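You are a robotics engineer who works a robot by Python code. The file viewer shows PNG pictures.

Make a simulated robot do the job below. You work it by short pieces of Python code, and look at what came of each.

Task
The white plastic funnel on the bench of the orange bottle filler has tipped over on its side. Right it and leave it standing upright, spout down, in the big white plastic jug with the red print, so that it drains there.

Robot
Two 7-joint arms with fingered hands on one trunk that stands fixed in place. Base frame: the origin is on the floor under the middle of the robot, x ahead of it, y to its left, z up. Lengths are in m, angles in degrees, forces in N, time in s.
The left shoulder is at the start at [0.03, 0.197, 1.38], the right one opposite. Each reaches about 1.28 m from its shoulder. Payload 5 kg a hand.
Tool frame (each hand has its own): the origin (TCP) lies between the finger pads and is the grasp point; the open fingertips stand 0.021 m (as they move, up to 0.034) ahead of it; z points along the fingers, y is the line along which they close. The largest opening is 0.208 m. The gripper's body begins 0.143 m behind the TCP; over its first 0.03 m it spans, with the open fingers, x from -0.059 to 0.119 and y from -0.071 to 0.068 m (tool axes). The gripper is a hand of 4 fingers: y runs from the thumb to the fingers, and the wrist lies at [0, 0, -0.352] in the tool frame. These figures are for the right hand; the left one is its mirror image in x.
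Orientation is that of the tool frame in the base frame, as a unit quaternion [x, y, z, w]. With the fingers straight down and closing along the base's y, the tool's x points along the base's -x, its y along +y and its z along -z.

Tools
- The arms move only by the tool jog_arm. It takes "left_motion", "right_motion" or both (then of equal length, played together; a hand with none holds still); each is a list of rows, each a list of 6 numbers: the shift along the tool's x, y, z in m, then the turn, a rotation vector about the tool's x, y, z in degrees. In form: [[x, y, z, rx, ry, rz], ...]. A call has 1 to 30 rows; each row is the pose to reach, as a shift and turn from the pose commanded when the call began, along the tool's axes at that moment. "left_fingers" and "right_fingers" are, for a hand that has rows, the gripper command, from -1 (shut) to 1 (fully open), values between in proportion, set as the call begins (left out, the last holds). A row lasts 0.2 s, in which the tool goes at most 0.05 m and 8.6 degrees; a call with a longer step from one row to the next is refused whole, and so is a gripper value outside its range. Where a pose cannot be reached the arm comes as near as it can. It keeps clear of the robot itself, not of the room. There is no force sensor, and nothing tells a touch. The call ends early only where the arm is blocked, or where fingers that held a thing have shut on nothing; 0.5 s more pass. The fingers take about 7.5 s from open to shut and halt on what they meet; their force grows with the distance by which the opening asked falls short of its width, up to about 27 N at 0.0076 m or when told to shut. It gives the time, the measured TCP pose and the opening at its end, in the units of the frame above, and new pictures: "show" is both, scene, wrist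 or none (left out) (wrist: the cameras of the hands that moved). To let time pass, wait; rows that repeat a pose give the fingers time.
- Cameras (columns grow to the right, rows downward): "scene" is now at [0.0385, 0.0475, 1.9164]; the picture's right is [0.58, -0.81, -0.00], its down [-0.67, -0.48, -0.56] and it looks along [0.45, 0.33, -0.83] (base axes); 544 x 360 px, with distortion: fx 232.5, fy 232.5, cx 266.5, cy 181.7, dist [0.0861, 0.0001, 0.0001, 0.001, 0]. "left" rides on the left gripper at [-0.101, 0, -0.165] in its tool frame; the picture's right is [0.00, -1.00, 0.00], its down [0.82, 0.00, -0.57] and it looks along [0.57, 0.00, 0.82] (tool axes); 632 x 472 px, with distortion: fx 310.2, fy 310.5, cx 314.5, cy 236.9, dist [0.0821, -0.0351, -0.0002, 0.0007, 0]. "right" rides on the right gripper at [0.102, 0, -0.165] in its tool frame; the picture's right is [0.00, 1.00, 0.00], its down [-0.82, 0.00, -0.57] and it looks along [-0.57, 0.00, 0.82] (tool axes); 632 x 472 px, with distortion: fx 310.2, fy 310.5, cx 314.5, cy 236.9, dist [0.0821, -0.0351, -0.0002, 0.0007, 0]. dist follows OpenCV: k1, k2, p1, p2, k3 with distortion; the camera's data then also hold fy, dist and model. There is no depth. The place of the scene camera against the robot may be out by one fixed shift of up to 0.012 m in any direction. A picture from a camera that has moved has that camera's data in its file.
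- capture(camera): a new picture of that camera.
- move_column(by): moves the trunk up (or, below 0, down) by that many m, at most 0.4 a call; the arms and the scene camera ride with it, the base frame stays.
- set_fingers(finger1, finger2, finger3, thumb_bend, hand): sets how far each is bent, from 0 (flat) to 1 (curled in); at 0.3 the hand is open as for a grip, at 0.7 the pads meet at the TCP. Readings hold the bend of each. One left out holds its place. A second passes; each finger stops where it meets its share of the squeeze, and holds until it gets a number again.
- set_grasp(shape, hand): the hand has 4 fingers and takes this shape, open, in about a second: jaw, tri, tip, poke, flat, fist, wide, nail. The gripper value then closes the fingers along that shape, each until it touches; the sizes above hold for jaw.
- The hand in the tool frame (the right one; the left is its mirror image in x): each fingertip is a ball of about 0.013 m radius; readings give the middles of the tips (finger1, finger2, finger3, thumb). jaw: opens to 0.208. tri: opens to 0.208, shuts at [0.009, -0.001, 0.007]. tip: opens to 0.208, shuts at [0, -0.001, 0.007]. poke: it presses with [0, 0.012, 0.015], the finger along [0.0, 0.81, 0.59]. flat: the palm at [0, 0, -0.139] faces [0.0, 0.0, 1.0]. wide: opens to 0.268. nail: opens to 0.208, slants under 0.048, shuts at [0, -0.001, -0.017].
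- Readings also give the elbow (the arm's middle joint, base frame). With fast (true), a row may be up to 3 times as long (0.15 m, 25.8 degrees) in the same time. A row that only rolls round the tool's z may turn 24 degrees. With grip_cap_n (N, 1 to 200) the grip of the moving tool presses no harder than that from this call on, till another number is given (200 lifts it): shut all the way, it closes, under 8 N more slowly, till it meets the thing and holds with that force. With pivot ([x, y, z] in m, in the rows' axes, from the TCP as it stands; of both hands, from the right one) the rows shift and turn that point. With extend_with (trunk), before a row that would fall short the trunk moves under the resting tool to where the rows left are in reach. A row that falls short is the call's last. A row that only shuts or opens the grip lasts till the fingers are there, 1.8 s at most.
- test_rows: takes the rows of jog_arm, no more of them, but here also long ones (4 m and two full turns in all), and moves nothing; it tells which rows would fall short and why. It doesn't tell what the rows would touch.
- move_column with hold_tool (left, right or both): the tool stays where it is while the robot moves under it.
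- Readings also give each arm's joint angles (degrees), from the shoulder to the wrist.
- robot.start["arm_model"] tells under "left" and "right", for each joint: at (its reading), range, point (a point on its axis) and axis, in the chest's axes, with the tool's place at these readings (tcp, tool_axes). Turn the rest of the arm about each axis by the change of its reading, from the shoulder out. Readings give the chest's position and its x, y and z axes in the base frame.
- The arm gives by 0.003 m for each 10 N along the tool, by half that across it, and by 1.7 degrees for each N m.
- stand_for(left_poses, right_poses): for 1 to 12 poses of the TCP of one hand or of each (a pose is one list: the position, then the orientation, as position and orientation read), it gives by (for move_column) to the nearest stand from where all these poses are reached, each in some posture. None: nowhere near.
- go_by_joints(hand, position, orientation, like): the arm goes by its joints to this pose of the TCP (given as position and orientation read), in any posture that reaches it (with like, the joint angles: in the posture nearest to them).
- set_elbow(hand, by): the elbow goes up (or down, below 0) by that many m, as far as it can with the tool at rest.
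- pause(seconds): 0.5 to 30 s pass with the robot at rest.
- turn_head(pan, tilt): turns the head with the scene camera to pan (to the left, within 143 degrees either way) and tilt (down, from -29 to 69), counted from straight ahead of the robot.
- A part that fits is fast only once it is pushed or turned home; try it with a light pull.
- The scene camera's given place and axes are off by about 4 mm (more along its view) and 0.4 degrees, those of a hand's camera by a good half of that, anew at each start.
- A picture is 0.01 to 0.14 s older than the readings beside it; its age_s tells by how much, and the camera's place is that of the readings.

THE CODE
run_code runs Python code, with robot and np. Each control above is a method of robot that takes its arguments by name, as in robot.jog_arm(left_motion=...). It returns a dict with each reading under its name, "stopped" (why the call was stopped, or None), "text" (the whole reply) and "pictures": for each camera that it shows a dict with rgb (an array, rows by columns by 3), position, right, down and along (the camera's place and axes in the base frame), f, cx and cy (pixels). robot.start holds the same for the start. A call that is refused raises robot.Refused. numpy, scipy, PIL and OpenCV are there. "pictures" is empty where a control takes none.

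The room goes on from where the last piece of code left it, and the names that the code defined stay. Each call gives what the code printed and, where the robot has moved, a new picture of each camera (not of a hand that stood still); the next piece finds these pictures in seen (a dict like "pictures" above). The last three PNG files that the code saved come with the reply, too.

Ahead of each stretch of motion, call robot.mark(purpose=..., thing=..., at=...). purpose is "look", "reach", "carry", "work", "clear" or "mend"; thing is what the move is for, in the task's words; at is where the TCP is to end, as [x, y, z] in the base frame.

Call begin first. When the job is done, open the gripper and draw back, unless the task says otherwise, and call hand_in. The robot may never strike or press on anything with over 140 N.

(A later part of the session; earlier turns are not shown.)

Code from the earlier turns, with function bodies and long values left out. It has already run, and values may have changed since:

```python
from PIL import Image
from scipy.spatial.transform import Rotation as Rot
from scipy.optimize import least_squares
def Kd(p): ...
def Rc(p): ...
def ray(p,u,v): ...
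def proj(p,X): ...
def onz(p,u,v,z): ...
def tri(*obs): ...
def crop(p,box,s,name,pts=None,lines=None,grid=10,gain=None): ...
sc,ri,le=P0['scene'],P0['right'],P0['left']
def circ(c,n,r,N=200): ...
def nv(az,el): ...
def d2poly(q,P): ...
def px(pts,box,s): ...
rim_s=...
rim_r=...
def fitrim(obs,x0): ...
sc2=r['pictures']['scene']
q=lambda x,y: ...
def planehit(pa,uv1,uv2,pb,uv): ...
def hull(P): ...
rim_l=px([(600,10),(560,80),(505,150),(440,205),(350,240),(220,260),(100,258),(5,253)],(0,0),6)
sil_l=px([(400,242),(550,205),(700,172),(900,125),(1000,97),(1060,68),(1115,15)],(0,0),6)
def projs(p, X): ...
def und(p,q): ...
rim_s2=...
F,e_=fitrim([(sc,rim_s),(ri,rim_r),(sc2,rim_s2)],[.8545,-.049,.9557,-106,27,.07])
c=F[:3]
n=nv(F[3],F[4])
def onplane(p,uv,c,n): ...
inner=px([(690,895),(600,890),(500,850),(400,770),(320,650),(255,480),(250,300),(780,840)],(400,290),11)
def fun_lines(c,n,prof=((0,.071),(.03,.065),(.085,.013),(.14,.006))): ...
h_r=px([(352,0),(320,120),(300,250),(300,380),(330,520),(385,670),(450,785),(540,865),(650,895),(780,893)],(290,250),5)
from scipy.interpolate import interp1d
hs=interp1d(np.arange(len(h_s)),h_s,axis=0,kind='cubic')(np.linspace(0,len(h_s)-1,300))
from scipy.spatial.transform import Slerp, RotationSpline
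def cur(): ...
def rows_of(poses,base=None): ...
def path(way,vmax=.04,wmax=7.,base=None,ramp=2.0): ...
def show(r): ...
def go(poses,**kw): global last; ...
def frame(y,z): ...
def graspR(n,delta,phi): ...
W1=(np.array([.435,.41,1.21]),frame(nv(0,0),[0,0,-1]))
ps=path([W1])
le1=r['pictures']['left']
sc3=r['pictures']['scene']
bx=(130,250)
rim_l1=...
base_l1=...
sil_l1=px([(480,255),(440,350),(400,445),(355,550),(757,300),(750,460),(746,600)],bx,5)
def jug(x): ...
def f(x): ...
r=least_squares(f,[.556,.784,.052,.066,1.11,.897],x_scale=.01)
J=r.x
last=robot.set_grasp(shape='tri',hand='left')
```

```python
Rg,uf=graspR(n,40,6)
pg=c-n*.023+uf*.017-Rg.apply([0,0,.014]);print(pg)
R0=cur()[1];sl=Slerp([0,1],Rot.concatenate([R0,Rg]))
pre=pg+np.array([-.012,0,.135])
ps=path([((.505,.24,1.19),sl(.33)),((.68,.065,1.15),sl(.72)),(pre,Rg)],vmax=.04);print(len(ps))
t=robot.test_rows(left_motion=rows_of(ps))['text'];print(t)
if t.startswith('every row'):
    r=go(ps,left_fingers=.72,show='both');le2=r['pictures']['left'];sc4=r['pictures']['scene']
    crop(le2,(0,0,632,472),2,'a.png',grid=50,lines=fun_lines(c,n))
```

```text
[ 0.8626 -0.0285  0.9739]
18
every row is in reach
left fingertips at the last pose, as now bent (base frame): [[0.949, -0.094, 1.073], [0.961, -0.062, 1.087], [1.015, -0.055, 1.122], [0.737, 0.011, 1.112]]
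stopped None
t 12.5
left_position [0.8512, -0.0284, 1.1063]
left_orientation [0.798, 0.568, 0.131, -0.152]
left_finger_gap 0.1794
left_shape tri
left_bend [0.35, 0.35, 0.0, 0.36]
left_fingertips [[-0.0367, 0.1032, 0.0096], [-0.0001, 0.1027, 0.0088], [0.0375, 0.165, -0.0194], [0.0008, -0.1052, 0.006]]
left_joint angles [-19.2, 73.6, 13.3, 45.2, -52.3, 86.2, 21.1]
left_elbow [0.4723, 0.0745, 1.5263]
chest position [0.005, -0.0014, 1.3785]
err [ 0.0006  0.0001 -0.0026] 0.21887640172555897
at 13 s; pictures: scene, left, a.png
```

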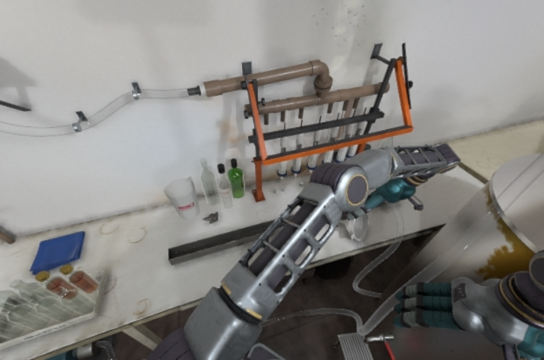

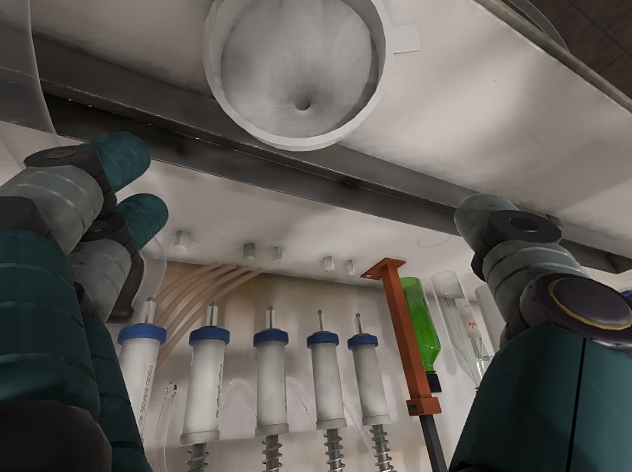

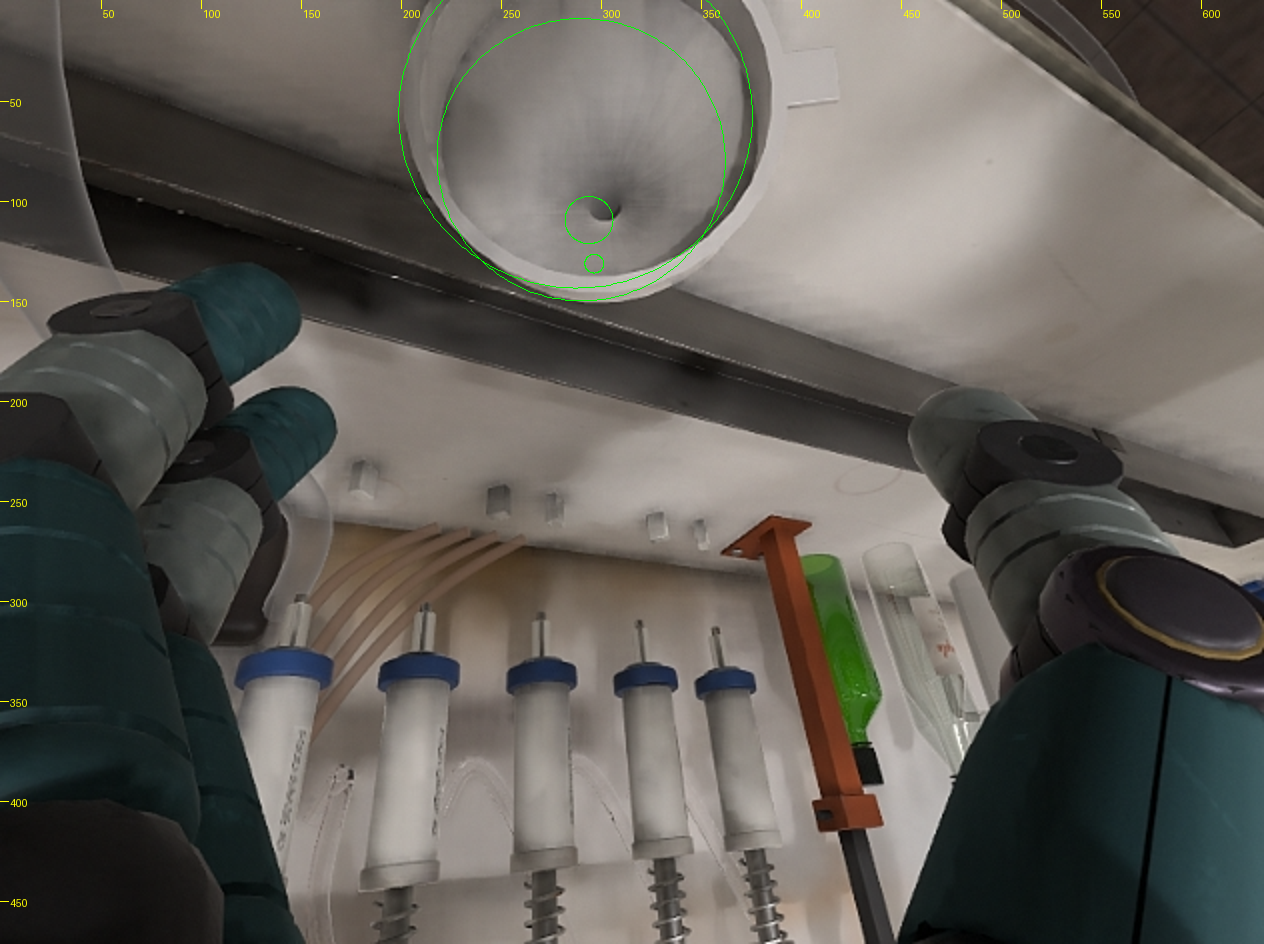

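```python
le2b=robot.capture(camera='left');show(le2b);le2b=le2b['pictures']['left'];print(le2['position'],le2b['position'],le2['along'],le2b['along'])
crop(le2b,(185,0,435,170),6,'a.png',grid=10,gain=(40,220))
crop(le2b,(0,0,200,340),4,'b.png',grid=10,gain=(20,200))
```

```text
stopped None
t None
left_position None
left_orientation None
left_finger_gap None
left_shape None
left_bend None
left_fingertips None
left_joint angles None
left_elbow None
chest position None
[ 0.8143 -0.1822  1.2178] [ 0.8143 -0.1822  1.2178] [ 0.2104  0.8186 -0.5344] [ 0.2104  0.8186 -0.5344]
at 13 s; pictures: a.png, b.png
```

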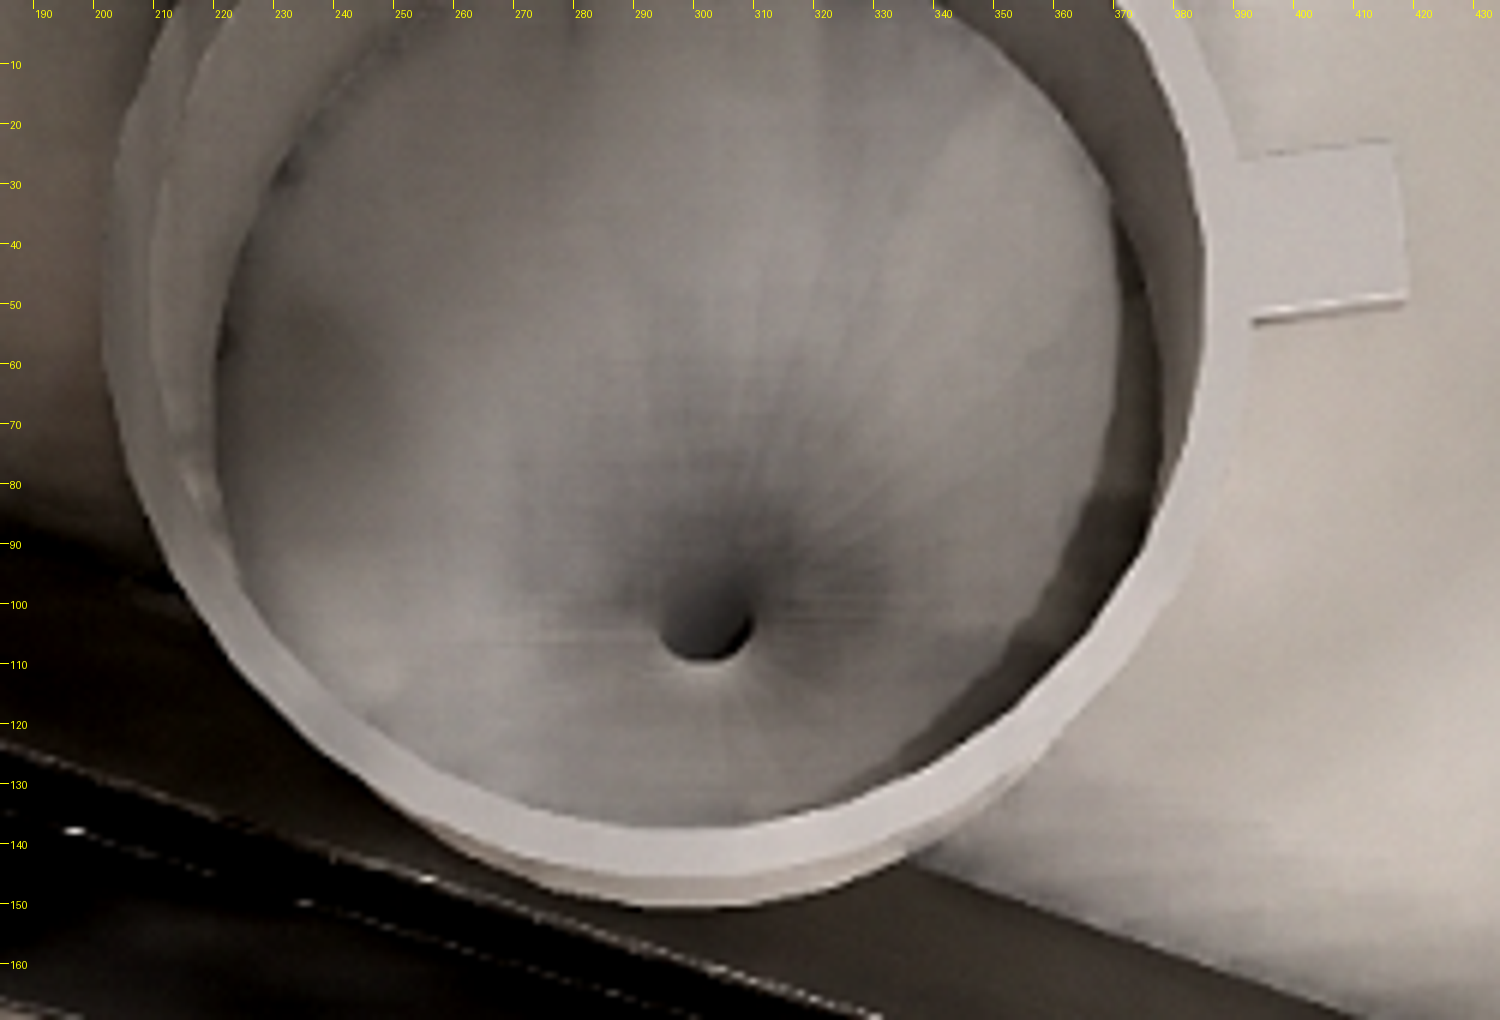

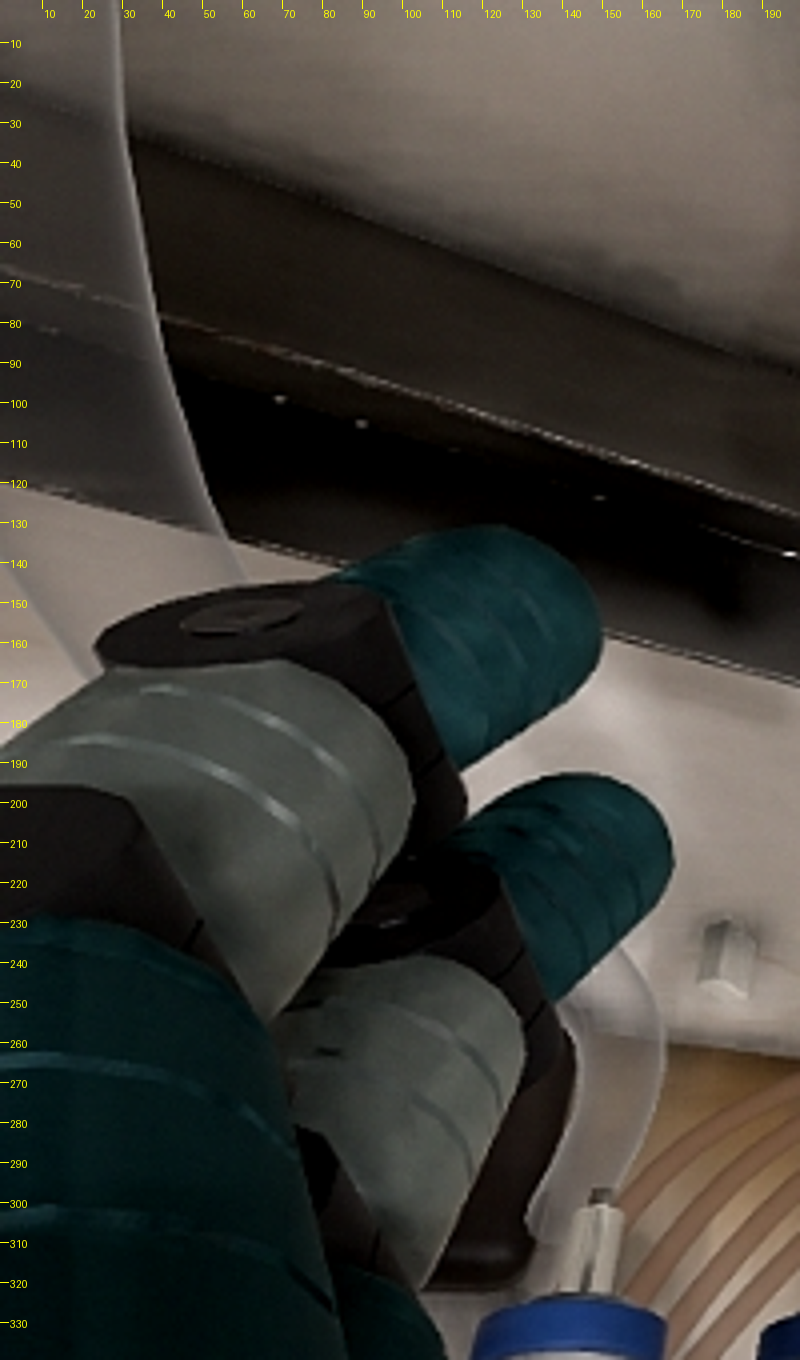

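```python
bx=(185,0)
in2=px([(205,30),(180,110),(160,200),(150,300),(160,400),(195,500),(245,600),(330,700),(425,775),(520,810),(620,827),(720,828),(820,808),(920,770),(1005,712),(1085,635),(1145,545),(1185,450),(1205,350),(1205,250),(1185,150),(1143,40)],bx,6)
out2=px([(150,50),(115,170),(102,290),(112,400),(135,480),(175,580),(235,670),(340,765),(500,848),(600,873),(700,878),(800,865),(900,832),(1050,735),(1200,550),(1250,370),(1228,120)],bx,6)
col2=px([(390,45),(325,120),(275,190),(232,290),(215,380),(217,470),(960,12),(1030,75),(1080,145),(1120,225),(1150,320),(1163,420)],bx,6)
colo2=px([(560,892),(640,906),(720,908),(800,895),(880,866)],bx,6)
thr2=px([(660,620),(672,648),(703,661),(735,652),(753,625)],bx,6)
tab2=px([(1392,140),(1409,297)],bx,6); tabr=px([(682,158),(782,252)],(400,290),11)
def pert(p,x):
    q=dict(p);R=Rot.from_rotvec(x[3:6]);q['position']=np.array(p['position'])+x[:3]
    for k in('right','down','along'):q[k]=R.apply(p[k])
    return q
def f(x,v=False):
    c=x[:3];n=nv(x[3],x[4]);rin,rout,h,rc,ht,rt=x[5:11];pr=pert(ri,x[11:17]);o=x[17:23]
    e=np.cross([0,0,1],n);e/=np.linalg.norm(e);u=np.cross(n,e)
    T=np.array([c+e*x[23]+u*x[24],c+e*x[23]+u*x[25]])
    mid=circ(c,n,(rin+rout)/2)
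    L=[d2poly(in2,proj(le2b,circ(c,n,rin))),d2poly(out2,proj(le2b,circ(c,n,rout))),d2poly(col2,proj(le2b,circ(c-n*h,n,rc))),d2poly(colo2,proj(le2b,circ(c-n*(h+.001),n,rc+.002))),d2poly(thr2,proj(le2b,circ(c-n*ht,n,rt))),
       d2poly(rim_r,proj(pr,mid)),d2poly(inner,proj(pr,circ(c-n*h,n,rc)))*.5,d2poly(rim_s,proj(pert(sc,o),mid)),d2poly(rim_s2,proj(pert(sc2,o),mid)),(proj(le2b,T)-tab2).ravel(),(proj(pr,T)-tabr).ravel(),
       x[11:14]/.003*.5,x[14:17]/.005*.5,o[:3]/.008*.5,o[3:]/.007*.5,[(c[2]-rout*np.cos(np.radians(x[4]))-.001-.897)/.004*.5]]
    if v:print([round(float(np.sqrt(np.mean(np.square(l)))),2) for l in L])
    return np.concatenate(L)
x0=np.r_[F[:5],.067,.073,.025,.064,.08,.008,np.zeros(12),-.093,-.01,.01]
r=least_squares(f,x0,x_scale=np.r_[[.01]*3,5,5,[.01]*21]);print(r.x);f(r.x,True);G=r.x
c=G[:3];n=nv(G[3],G[4]);e=np.cross([0,0,1],n);e/=np.linalg.norm(e);u=np.cross(n,e)
# hose centre from hand cam vs right cam
hr=interp1d(np.arange(len(h_r)),h_r,axis=0,kind='cubic')(np.linspace(3,len(h_r)-1,200))
for uv in [(-4,40),(8,90),(30,140),(50,170)]:
    R_=[tri((le2b,*uv),(ri,*w)) for w in hr];i=np.argmin([a[1][0] for a in R_]);print(i,R_[i])
    R_=[tri((le2b,*uv),(pert(sc,G[17:23]),*w)) for w in hs[130:]];i=np.argmin([a[1][0] for a in R_]);print('  sc',i+130,R_[i])
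crop(le2b,(185,0,435,170),6,'a.png',grid=10,gain=(40,220),lines=fun_lines(c,n,((0,G[5]),(0,G[6]),(G[7],G[8]),(G[9],G[10]))))
```

```text
[   0.8431   -0.0585    0.9698 -104.3841   29.9646    0.0663    0.0722    0.0249    0.0657    0.0816    0.0081   -0.001    -0.0034    0.0072   -0.0049
   -0.0015    0.001    -0.0075   -0.0025    0.005    -0.0007    0.003    -0.0056   -0.0908   -0.0088    0.0108]
[0.62, 0.34, 0.68, 0.23, 0.1, 0.87, 0.82, 0.3, 0.45, 0.15, 0.4, 0.77, 0.3, 0.34, 0.26, 1.16]
127 (array([ 0.954 , -0.1507,  1.0586]), [0.0001, 0.0001])
  sc 189 (array([ 0.9425, -0.1534,  1.0717]), [0.0, 0.0])
140 (array([ 0.9755, -0.132 ,  1.0558]), [0.0, 0.0])
  sc 200 (array([ 0.9589, -0.1371,  1.0722]), [0.0002, 0.0002])
158 (array([ 1.0048, -0.1026,  1.0478]), [0.0002, 0.0002])
  sc 214 (array([ 0.9832, -0.1118,  1.0669]), [0.0001, 0.0001])
172 (array([ 1.0287, -0.0754,  1.0383]), [0.0001, 0.0001])
  sc 225 (array([ 1.004 , -0.0877,  1.0591]), [0.0, 0.0])
at 13 s; pictures: a.png
```

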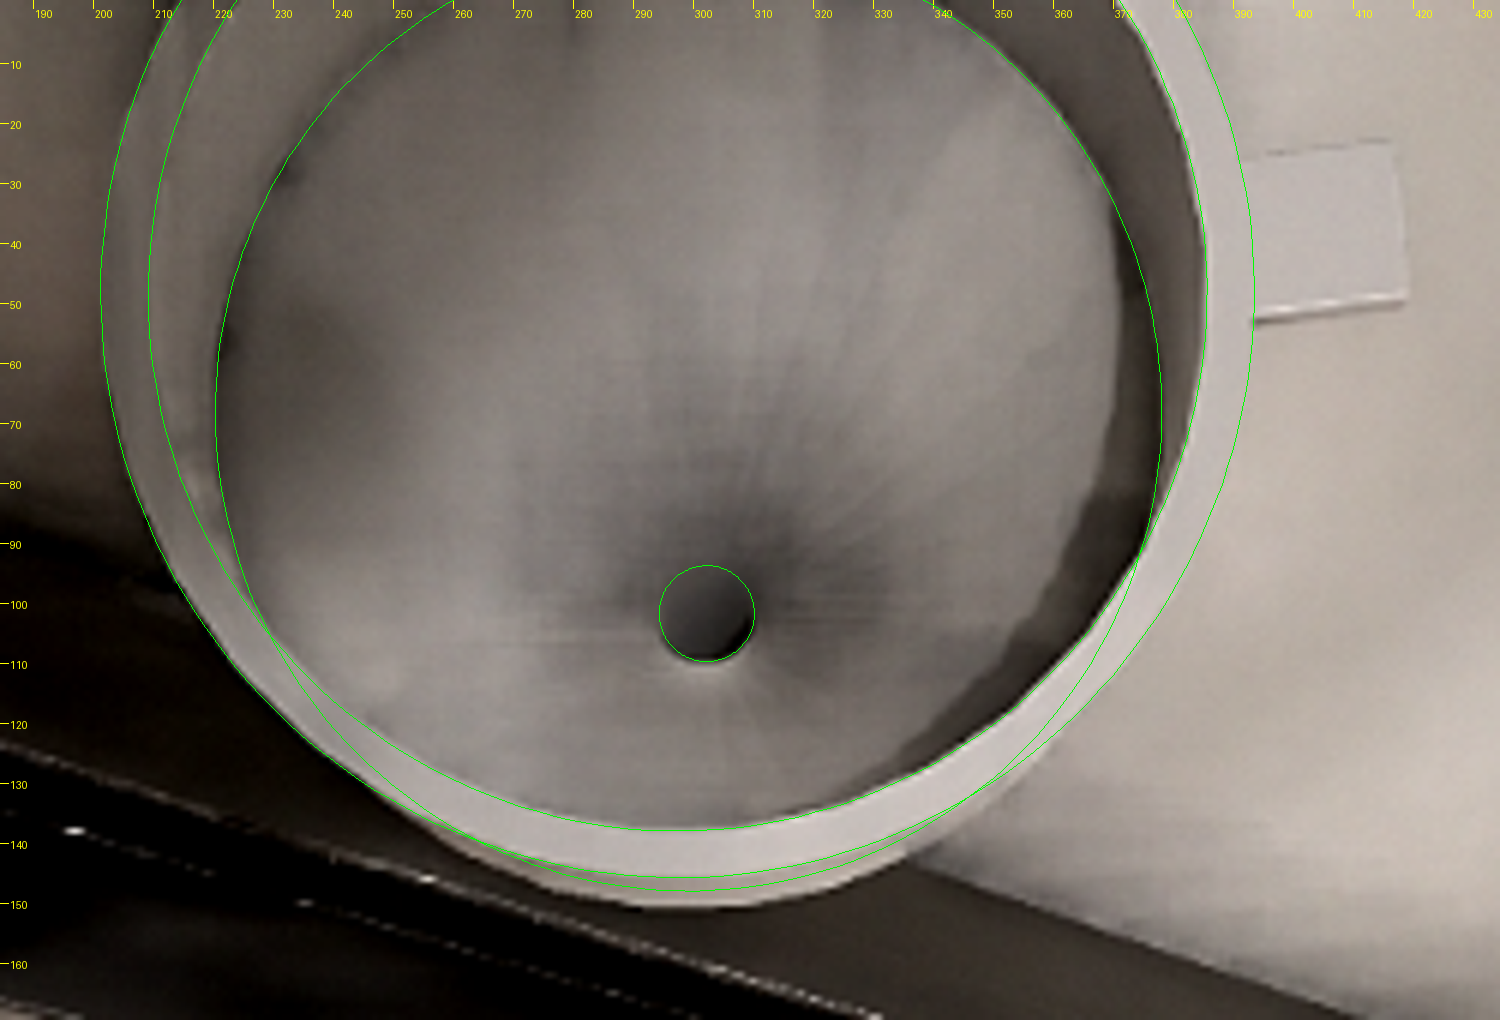

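```python
p,R=cur()
for uv,xx in (((60,153),-.05),((-8,210),-.05),((525,225),-.014),((590,300),-.018)):
    X=onplane(le2b,uv,p+R.apply([xx,0,0]),R.apply([1,0,0]));print('joint',R.inv().apply(X-p))
last=robot.set_fingers(finger1=.38,finger2=.38,finger3=.36,thumb_bend=.38,hand='left');show(last)
```

```text
joint [-0.05    0.1162 -0.0235]
joint [-0.05    0.1046 -0.0743]
joint [-0.014  -0.1064 -0.0264]
joint [-0.018  -0.0969 -0.0822]
stopped None
t 14.5
left_position [0.8499, -0.0293, 1.1063]
left_orientation [0.798, 0.568, 0.132, -0.153]
left_finger_gap 0.1823
left_shape fingers
left_bend [0.38, 0.38, 0.26, 0.36]
left_fingertips [[-0.0371, 0.0959, 0.008], [0.0007, 0.0956, 0.0075], [0.0371, 0.1244, 0.005], [0.0006, -0.0974, 0.0063]]
left_joint angles [-19.2, 73.4, 13.3, 45.7, -52.3, 86.0, 21.4]
left_elbow [0.4724, 0.0785, 1.5254]
chest position [0.0049, -0.0014, 1.3785]
at 15 s; pictures: scene
```

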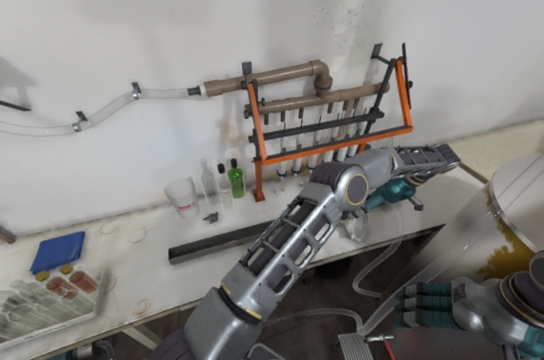

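```python
def seg(a,b,N=8): return np.linspace(a,b,N)
def handpts(yf=.096,yt=.097,y3=.1):
    D={}
    for nm,x,y in (('f1',-.037,yf),('f2',0,yf),('f3',.037,y3)):
        D[nm]=(np.vstack([seg([x,y,.008],[x,y+.015,-.022]),seg([x,y+.015,-.022],[x,y+.005,-.073]),seg([x,y+.005,-.073],[x,.05,-.14])]),np.r_[np.linspace(.013,.015,8),[.016]*8,[.018]*8])
    D['th']=(np.vstack([seg([0,-yt,.006],[0,-yt-.003,-.026]),seg([0,-yt-.003,-.026],[0,-yt+.004,-.081]),seg([0,-yt+.004,-.081],[0,-.05,-.14])]),np.r_[np.linspace(.013,.016,8),np.linspace(.016,.021,8),[.022]*8])
    D['body']=(np.array([[a,b,z] for a in(-.03,.03) for b in(-.04,.04) for z in (-.16,-.2)]+[[-.101,0,-.165]]),np.r_[[.035]*8,.025])
    return D
HOSE=np.vstack([seg(a,b) for a,b in zip([(.885,-.218,.965),(.905,-.2,1.02),(.947,-.152,1.065),(.995,-.107,1.056),(1.02,-.08,1.046)],[(.905,-.2,1.02),(.947,-.152,1.065),(.995,-.107,1.056),(1.02,-.08,1.046),(1.075,-.012,1.018)])])
def funpts(c,n):
    e=np.cross([0,0,1],n);e/=np.linalg.norm(e);u=np.cross(n,e)
    body=np.vstack(fun_lines(c,n,((0,.0725),(.003,.0725),(.01,.068),(.018,.068),(.026,.068),(.04,.054),(.06,.033))))
    tab=np.array([c+e*a+u*b-n*d for a in np.linspace(-.091,-.072,8) for b in np.linspace(-.009,.011,8) for d in(0,.003)])
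    return body,tab
from scipy.spatial.distance import cdist
def clr(p,R,obs,**kw):
    out={}
    for on,(O,ro) in obs.items():
        out[on]=min((round(float((cdist(p+R.apply(P),O).min(1)-rr).min()-ro),4),nm) for nm,(P,rr) in handpts(**kw).items())
    return out
body,tab=funpts(c,n)
TRAY=seg([.2823,.6581,.95],[1.17,-.2,.95],300)
OBS={'hose':(HOSE,.012),'fun':(body,0),'tab':(tab,0),'tray':(TRAY,0)}
Rg,uf=graspR(n,37,7)
pg=c-n*.0205+uf*.016-Rg.apply([0,0,.007]);print(pg)
hdir=-nv(G[3],0)
mid=pg+np.array([0,0,.04])+hdir*.008
ps=path([(pg+np.array([0,0,.08])+hdir*.013,Rg),(mid,Rg)],vmax=.02,ramp=1)
for p,R in ps+[((mid+pg)/2,Rg),(pg,Rg)]: print(p,clr(p,R,OBS))
for nm,t in (('f1',[-.037,.083,.008]),('f2',[0,.08,.008]),('th',[0,-.079,.006])):
    X=pg+Rg.apply(t)-c;print(nm,X@e,X@u,X@n,np.degrees(np.arctan2(X@u,abs(X@e))))
print(robot.test_rows(left_motion=rows_of(ps+[(pg,Rg)]))['text'])
```

```text
[ 0.8512 -0.0369  0.9798]
[ 0.851  -0.0279  1.0977] {'hose': (0.0219, 'f1'), 'fun': (0.0598, 'f1'), 'tab': (0.1142, 'th'), 'tray': (0.1286, 'f2')}
[ 0.853  -0.0254  1.0805] {'hose': (0.0137, 'f1'), 'fun': (0.0462, 'f1'), 'tab': (0.099, 'th'), 'tray': (0.1111, 'f2')}
[ 0.8543 -0.0243  1.0631] {'hose': (0.0105, 'f1'), 'fun': (0.034, 'f1'), 'tab': (0.0836, 'th'), 'tray': (0.0943, 'f2')}
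[ 0.8545 -0.0252  1.0457] {'hose': (0.0077, 'f1'), 'fun': (0.0238, 'f1'), 'tab': (0.0676, 'th'), 'tray': (0.0793, 'f2')}
[ 0.8537 -0.0277  1.0284] {'hose': (0.0024, 'f1'), 'fun': (0.016, 'f1'), 'tab': (0.0513, 'th'), 'tray': (0.064, 'f3')}
[ 0.8532 -0.0292  1.0198] {'hose': (0.001, 'f1'), 'fun': (0.013, 'f1'), 'tab': (0.0432, 'th'), 'tray': (0.0561, 'f3')}
[ 0.8522 -0.033   0.9998] {'hose': (0.0052, 'f1'), 'fun': (0.0096, 'f1'), 'tab': (0.0252, 'th'), 'tray': (0.0387, 'f3')}
[ 0.8512 -0.0369  0.9798] {'hose': (0.0091, 'f1'), 'fun': (0.0116, 'f1'), 'tab': (0.0108, 'th'), 'tray': (0.0244, 'f3')}
f1 0.08065671742549776 -0.024161002537872744 0.0009685203465785124 -16.675771455530736
f2 0.08128025882406523 0.005533861768619868 -0.021298635510047258 3.894898670026782
th -0.07638789368345922 0.026105745740497347 -0.019701364489952678 18.86798594184806
every row is in reach
left fingertips at the last pose, as now bent (base frame): [[0.93, -0.095, 0.948], [0.942, -0.063, 0.962], [0.98, -0.041, 0.976], [0.759, -0.004, 0.984]]
at 15 s; pictures: scene
```

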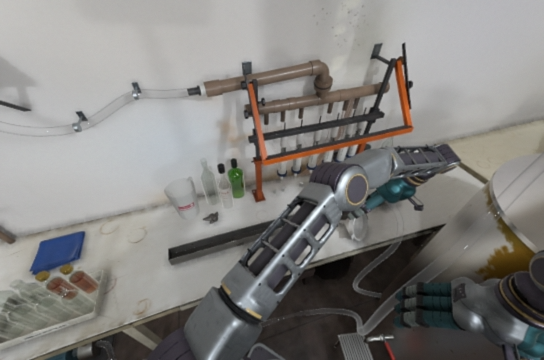

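```python
Rg,uf=graspR(n,38,7)
pg=c-n*.0215+uf*.015-Rg.apply([0,0,.007]);print(pg)
Rm=graspR(n,43,7)[0]
mid=pg+np.array([0,0,.032])+hdir*.026-e*.002
ps=path([(pg+np.array([0,0,.078])+hdir*.03-e*.006,Rm),(mid,Rm)],vmax=.02,ramp=1)
ps2=path([(pg,Rg)],vmax=.012,ramp=1,base=(mid,Rm))
ok=True
for p,R in ps+ps2:
    o=clr(p,R,OBS);print(p,o);ok&=min(v[0] for v in o.values())>.007
if ok:
    r=go(ps,show='both');le3=r['pictures']['left']
    crop(le3,(130,60,530,380),3,'a.png',grid=20,gain=(20,200))
```

```text
[ 0.8512 -0.0364  0.9785]
[ 0.8503 -0.0247  1.0991] {'hose': (0.0256, 'f1'), 'fun': (0.0597, 'f1'), 'tab': (0.1163, 'th'), 'tray': (0.1293, 'f2')}
[ 0.8512 -0.016   1.0845] {'hose': (0.0238, 'f1'), 'fun': (0.0456, 'f1'), 'tab': (0.1058, 'th'), 'tray': (0.1128, 'f2')}
[ 0.8521 -0.009   1.069 ] {'hose': (0.0241, 'f1'), 'fun': (0.0323, 'f1'), 'tab': (0.0951, 'th'), 'tray': (0.096, 'f2')}
[ 0.8531 -0.0054  1.0525] {'hose': (0.025, 'f1'), 'fun': (0.0209, 'f1'), 'tab': (0.083, 'th'), 'tray': (0.0793, 'f2')}
[ 0.8542 -0.006   1.0355] {'hose': (0.0228, 'f1'), 'fun': (0.0126, 'f1'), 'tab': (0.0693, 'th'), 'tray': (0.0638, 'f2')}
[ 0.8552 -0.0089  1.0188] {'hose': (0.0171, 'f1'), 'fun': (0.0083, 'f1'), 'tab': (0.0553, 'th'), 'tray': (0.0482, 'f3')}
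[ 0.8558 -0.0107  1.0105] {'hose': (0.015, 'f1'), 'fun': (0.0075, 'f1'), 'tab': (0.0487, 'th'), 'tray': (0.0401, 'f3')}
[ 0.8552 -0.0139  1.0065] {'hose': (0.0131, 'f1'), 'fun': (0.007, 'f1'), 'tab': (0.0438, 'th'), 'tray': (0.0369, 'f3')}
[ 0.8541 -0.0204  0.9985] {'hose': (0.0119, 'f1'), 'fun': (0.0069, 'f1'), 'tab': (0.034, 'th'), 'tray': (0.0311, 'f3')}
[ 0.8529 -0.0268  0.9905] {'hose': (0.012, 'f1'), 'fun': (0.0079, 'f1'), 'tab': (0.0245, 'th'), 'tray': (0.0264, 'f3')}
[ 0.8518 -0.0332  0.9825] {'hose': (0.0107, 'f1'), 'fun': (0.0101, 'f1'), 'tab': (0.0153, 'th'), 'tray': (0.0235, 'f3')}
[ 0.8512 -0.0364  0.9785] {'hose': (0.01, 'f1'), 'fun': (0.0116, 'f1'), 'tab': (0.0106, 'th'), 'tray': (0.0228, 'f3')}
at 15 s; pictures: none, as the robot has not moved
```

```python
r=go(ps,show='both');le3=r['pictures']['left']
crop(le3,(130,30,530,350),3,'a.png',grid=20,gain=(20,200))
```

```text
stopped None
t 16.4
left_position [0.8562, -0.0104, 1.0102]
left_orientation [0.804, 0.574, 0.085, -0.131]
left_finger_gap 0.1832
left_shape fingers
left_bend [0.38, 0.38, 0.36, 0.37]
left_fingertips [[-0.0371, 0.0959, 0.008], [0.0007, 0.0956, 0.0075], [0.0368, 0.1007, 0.0083], [0.0002, -0.0977, 0.0055]]
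left_joint angles [-13.3, 77.9, 15.4, 45.1, -51.5, 80.0, 19.7]
left_elbow [0.492, 0.1065, 1.4743]
chest position [0.0051, -0.0013, 1.3785]
err [ 0.0004  0.0003 -0.0003] 0.4438968490408932
at 16 s; pictures: scene, left, a.png
```

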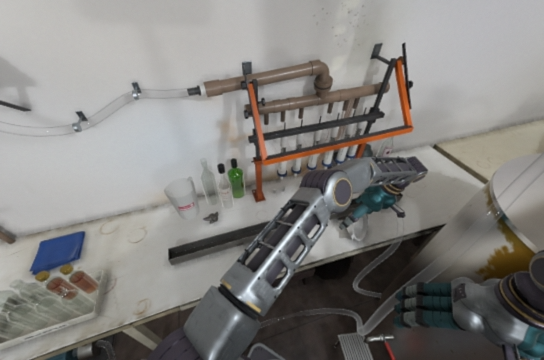

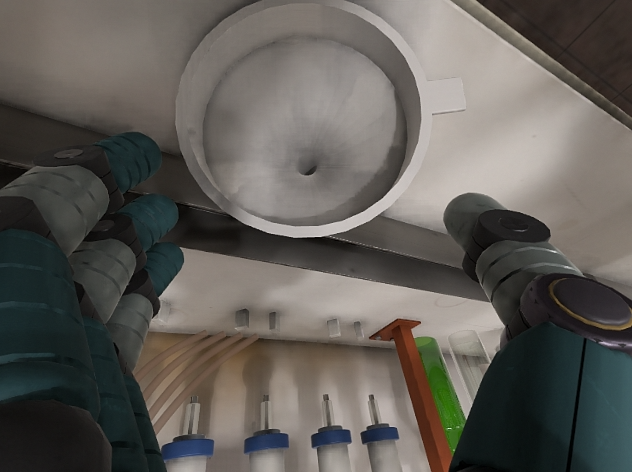

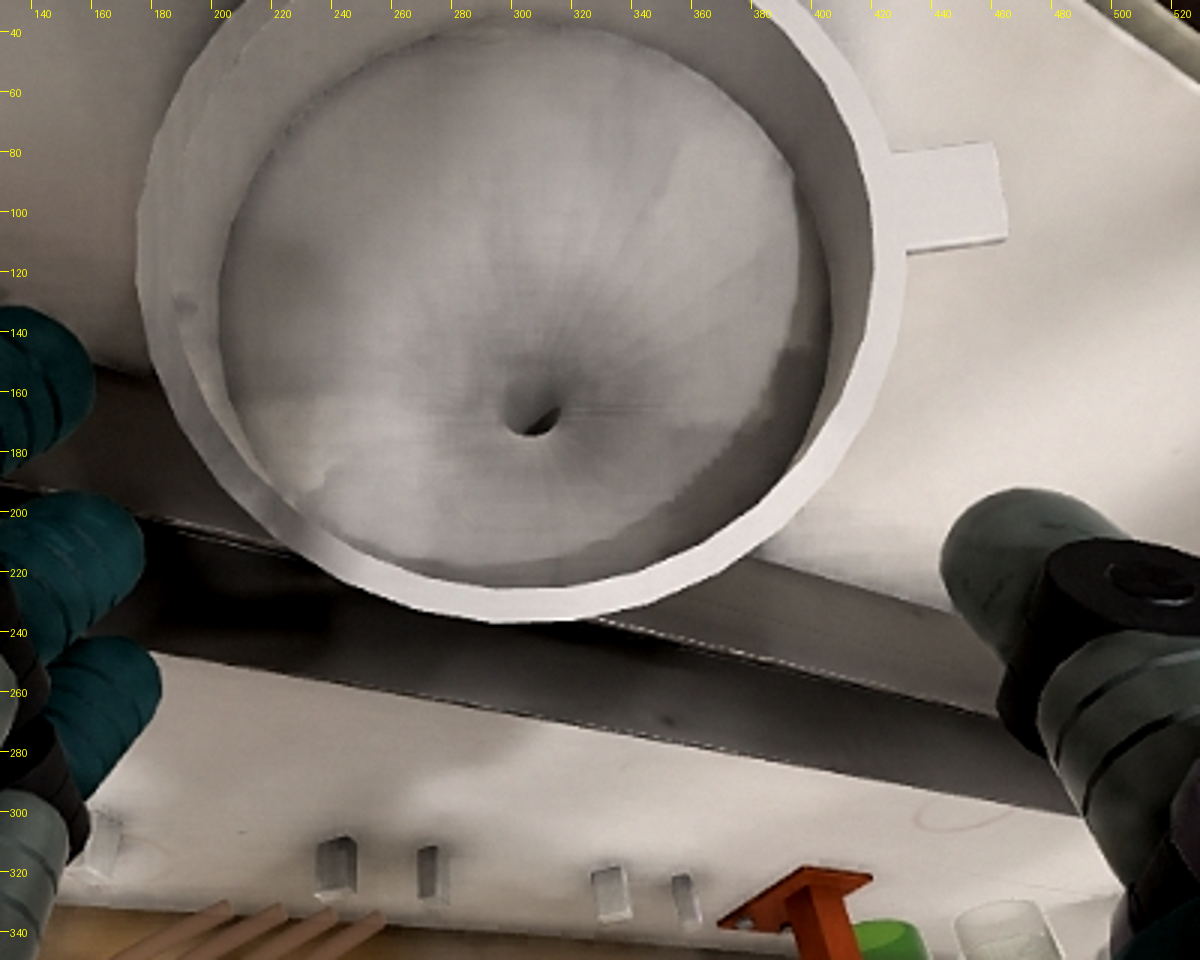

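```python
bx=(130,30)
in3=px([(210,80),(180,170),(170,260),(185,350),(225,430),(300,510),(370,557),(440,582),(520,589),(610,580),(690,548),(760,502),(812,440),(852,370),(872,280),(868,190),(840,110),(795,35)],bx,3)
out3=px([(190,50),(152,135),(137,220),(143,310),(172,400),(220,482),(285,545),(360,591),(440,618),(530,622),(620,610),(700,582),(775,535),(876,385),(903,290),(880,125),(840,45)],bx,3)
col3=px([(345,78),(285,130),(240,205),(222,270),(220,340),(410,40),(500,20),(600,33),(680,65),(745,115),(795,180),(826,260),(831,330)],bx,3)
thr3=px([(502,415),(513,431),(531,436),(550,429),(560,412)],bx,3)
tab3=px([(994,142),(1008,235)],bx,3)
def f(x,v=False):
    c=x[:3];n=nv(x[3],x[4]);rin,rout,h,rc,ht,rt=x[5:11]
    e=np.cross([0,0,1],n);e/=np.linalg.norm(e);u=np.cross(n,e)
    T=np.array([c+e*x[11]+u*x[12],c+e*x[11]+u*x[13]]);L=[]
    for p,a,b,cc,d,t in ((pert(le2b,x[14:20]),in2,out2,col2,thr2,tab2),(le3,in3,out3,col3,thr3,tab3)):
        L+=[d2poly(a,proj(p,circ(c,n,rin))),d2poly(b,proj(p,circ(c,n,rout))),d2poly(cc,proj(p,circ(c-n*h,n,rc))),d2poly(d,proj(p,circ(c-n*ht,n,rt))),(proj(p,T)-t).ravel()]
    L+=[x[14:17]/.0007*.5,x[17:20]/.002*.5]
    if v:print([round(float(np.sqrt(np.mean(np.square(l)))),2) for l in L])
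    return np.concatenate(L)
r=least_squares(f,np.r_[G[:11],G[23:26],np.zeros(6)],x_scale=np.r_[[.01]*3,5,5,[.01]*15]);print(r.x);f(r.x,True);G2=r.x
print('sd',np.sqrt(np.diag(np.linalg.inv(r.jac.T@r.jac)))[:11]*.5)
p,R=cur()
L=[]
for t in last['left_fingertips']:
    X=p+R.apply(t);L.append(circ(X,X-le3['position'],.013))
crop(le3,(80,0,560,320),3,'a.png',grid=20,gain=(0,200),lines=L+fun_lines(G2[:3],nv(*G2[3:5]),((0,G2[5]),(0,G2[6]),(G2[7],G2[8]),(G2[9],G2[10]))))
```

```text
[   0.8429   -0.0602    0.9742 -104.523    32.0088    0.0648    0.0708    0.0292    0.0659    0.0874    0.0084   -0.089    -0.0081    0.0101   -0.0001
    0.0006    0.0002   -0.0001   -0.0013   -0.0016]
[0.61, 0.49, 0.68, 0.39, 0.32, 0.52, 0.76, 0.5, 0.38, 0.26, 0.27, 0.3]
sd [0.0002 0.0008 0.0014 0.1225 0.2453 0.0006 0.0006 0.0008 0.0006 0.0016 0.0003]
at 16 s; pictures: a.png
```

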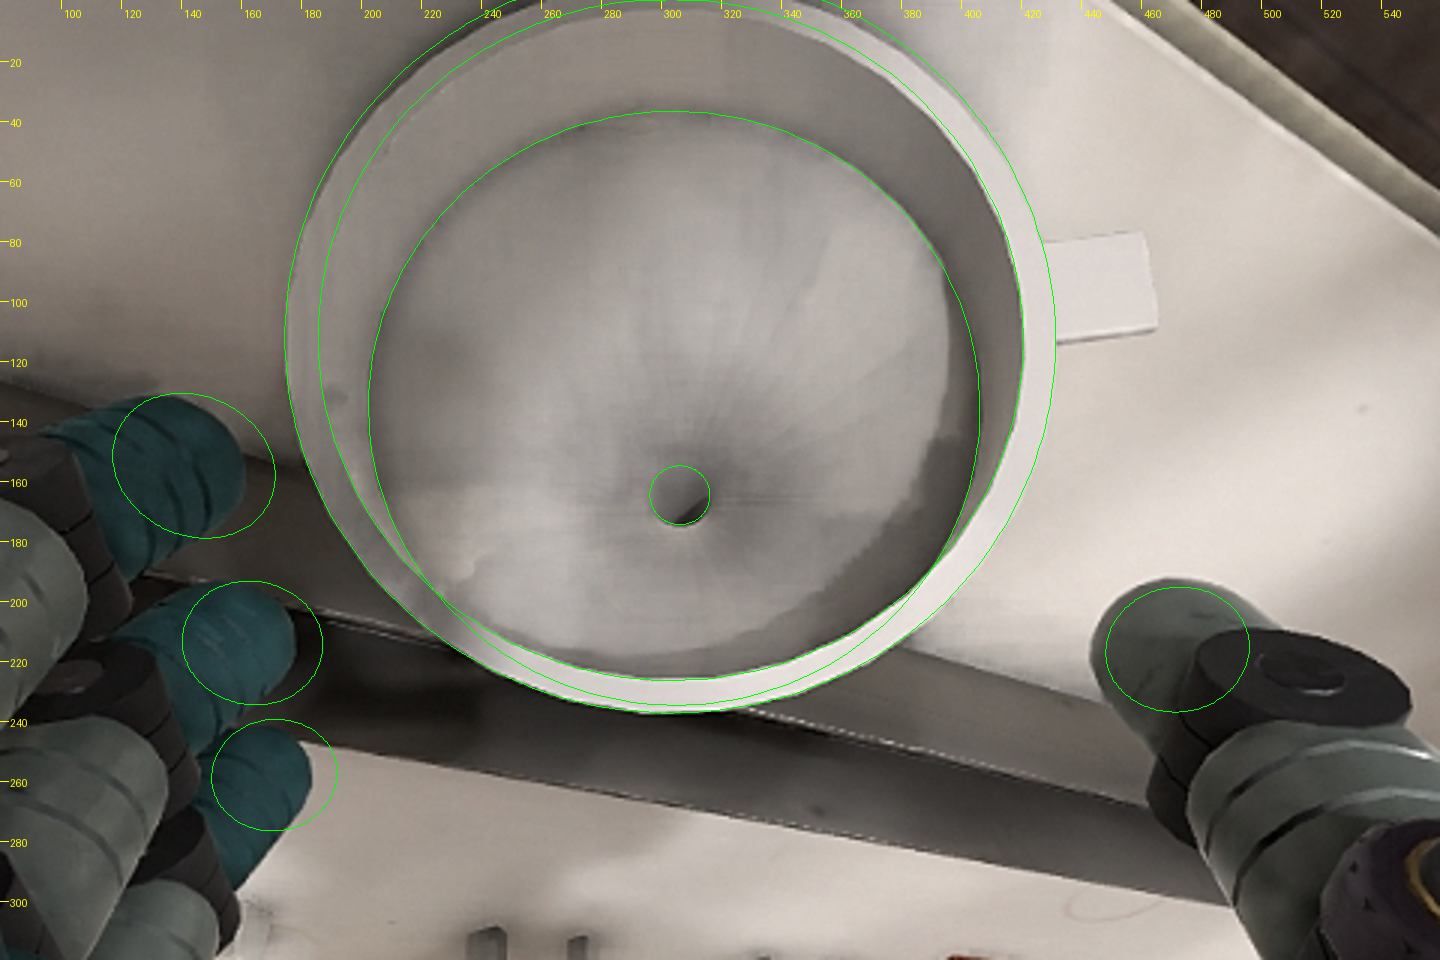

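```python
in3=np.vstack([in3,px([(470,85),(545,38),(660,8),(760,17),(850,52)],(80,0),3)])
out3=np.vstack([out3,px([(385,125),(450,58),(530,10),(860,20),(925,66)],(80,0),3)])
def f2(x):
    el=np.radians(x[4]);return np.r_[f(x),(x[2]-(x[8]+.002)*np.cos(el)-(x[7]+.001)*np.sin(el)-.898)/.003*.5]
r=least_squares(f2,G2,x_scale=np.r_[[.01]*3,5,5,[.01]*15]);print(r.x);f(r.x,True);G2=r.x
c=G2[:3]-cur()[1].apply([0,.003,0]);n=nv(*G2[3:5]);e=np.cross([0,0,1],n);e/=np.linalg.norm(e);u=np.cross(n,e)
body,tab=funpts(c,n);OBS.update(fun=(body,0),tab=(tab,0))
Rg,uf=graspR(n,37,7)
pg=c-n*.0215+uf*.015-Rg.apply([0,0,.007]);print(pg)
ps2=path([(pg,Rg)],vmax=.012,ramp=1)
for p,R in ps2: print(p,clr(p,R,OBS))
```

```text
[   0.8433   -0.0586    0.9717 -104.2064   30.2054    0.0659    0.0719    0.0245    0.0653    0.082     0.0083   -0.0902   -0.0082    0.0107    0.0001
    0.0003    0.0005    0.0009   -0.0005    0.0002]
[0.61, 0.35, 0.69, 0.24, 0.27, 1.28, 1.77, 0.76, 0.42, 0.45, 0.26, 0.15]
[ 0.8484 -0.0356  0.9805]
[ 0.8552 -0.0135  1.0065] {'hose': (0.0132, 'f1'), 'fun': (0.0093, 'f1'), 'tab': (0.0432, 'th'), 'tray': (0.0363, 'f3')}
[ 0.8533 -0.0198  0.999 ] {'hose': (0.0126, 'f1'), 'fun': (0.0087, 'f1'), 'tab': (0.0336, 'th'), 'tray': (0.0314, 'f3')}
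[ 0.8513 -0.0261  0.9916] {'hose': (0.0129, 'f1'), 'fun': (0.0092, 'f1'), 'tab': (0.0243, 'th'), 'tray': (0.0277, 'f3')}
[ 0.8494 -0.0324  0.9842] {'hose': (0.0119, 'f1'), 'fun': (0.0106, 'f1'), 'tab': (0.0151, 'th'), 'tray': (0.0257, 'f3')}
[ 0.8484 -0.0356  0.9805] {'hose': (0.0114, 'f1'), 'fun': (0.0117, 'f1'), 'tab': (0.0105, 'th'), 'tray': (0.0254, 'f3')}
at 16 s; pictures: none, as the robot has not moved
```

```python
r=go(ps2,grip_cap_n=12,show='wrist');le4=r['pictures']['left']
Image.fromarray(le4['rgb']).save('a.png')
if r['stopped'] is None:
    last=robot.set_fingers(finger1=.55,finger2=.55,thumb_bend=.55,hand='left');show(last);print(last['text'])
    le5=robot.capture(camera='left')['pictures']['left']
    crop(le5,(80,40,560,400),3,'b.png',grid=20,gain=(0,200),lines=fun_lines(G2[:3],n,((0,G2[5]),(0,G2[6]),(G2[9],G2[10]))))
```

```text
stopped None
t 17.9
left_position [0.8484, -0.0351, 0.9799]
left_orientation [0.798, 0.568, 0.129, -0.156]
left_finger_gap 0.1832
left_shape fingers
left_bend [0.38, 0.38, 0.36, 0.37]
left_fingertips [[-0.0371, 0.0959, 0.008], [0.0007, 0.0956, 0.0075], [0.0368, 0.1007, 0.0083], [0.0002, -0.0977, 0.0055]]
left_joint angles [-17.5, 82.3, 12.2, 43.3, -54.0, 80.0, 24.0]
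left_elbow [0.4862, 0.0598, 1.4546]
chest position [0.0051, -0.0014, 1.3785]
err [-0.      0.0005 -0.0006] 0.26380600223416817
stopped None
t 19.2
left_position [0.8484, -0.0354, 0.9802]
left_orientation [0.798, 0.568, 0.129, -0.156]
left_finger_gap 0.1409
left_shape fingers
left_bend [0.45, 0.45, 0.36, 0.43]
left_fingertips [[-0.0373, 0.0766, 0.0111], [-0.0005, 0.0776, 0.0105], [0.0368, 0.1007, 0.0083], [0.0002, -0.075, 0.0099]]
left_joint angles [-17.4, 82.2, 12.3, 43.4, -53.9, 80.0, 23.9]
left_elbow [0.4842, 0.0601, 1.4549]
chest position [0.005, -0.0015, 1.3785]
t: 19.2
left_position: [0.8484, -0.0354, 0.9802]
left_orientation: [0.798, 0.568, 0.129, -0.156]
left_finger_gap: 0.1409
left_shape: fingers
left_bend: [0.45, 0.45, 0.36, 0.43]
left_fingertips: [[-0.0373, 0.0766, 0.0111], [-0.0005, 0.0776, 0.0105], [0.0368, 0.1007, 0.0083], [0.0002, -0.075, 0.0099]]
left_joint angles: [-17.4, 82.2, 12.3, 43.4, -53.9, 80.0, 23.9]
left_elbow: [0.4842, 0.0601, 1.4549]
right_position: [0.432, -0.3016, 1.1872]
right_orientation: [0.0, 1.0, 0.0, -0.002]
right_finger_gap: 0.2081
right_shape: jaw
right_bend: [0.3, 0.3, 0.3, 0.3]
right_fingertips: [[0.0369, 0.1157, 0.0085], [-0.0009, 0.116, 0.009], [-0.0371, 0.1152, 0.0095], [-0.0005, -0.1191, 0.0061]]
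right_joint angles: [1.1, 2.2, -4.7, 133.9, -28.5, 45.4, -75.3]
right_elbow: [0.0898, -0.365, 1.8244]
trunk travel left (down, up): [-0.232, 0.258]
chest position: [0.005, -0.0015, 1.3785]
chest axes: [[1.0, 0.0, -0.0038], [0.0, 1.0, 0.0016], [0.0038, -0.0016, 1.0]]
head pan, tilt: [28.0, 44.9]
at 19 s; pictures: scene, left, a.png, b.png
```

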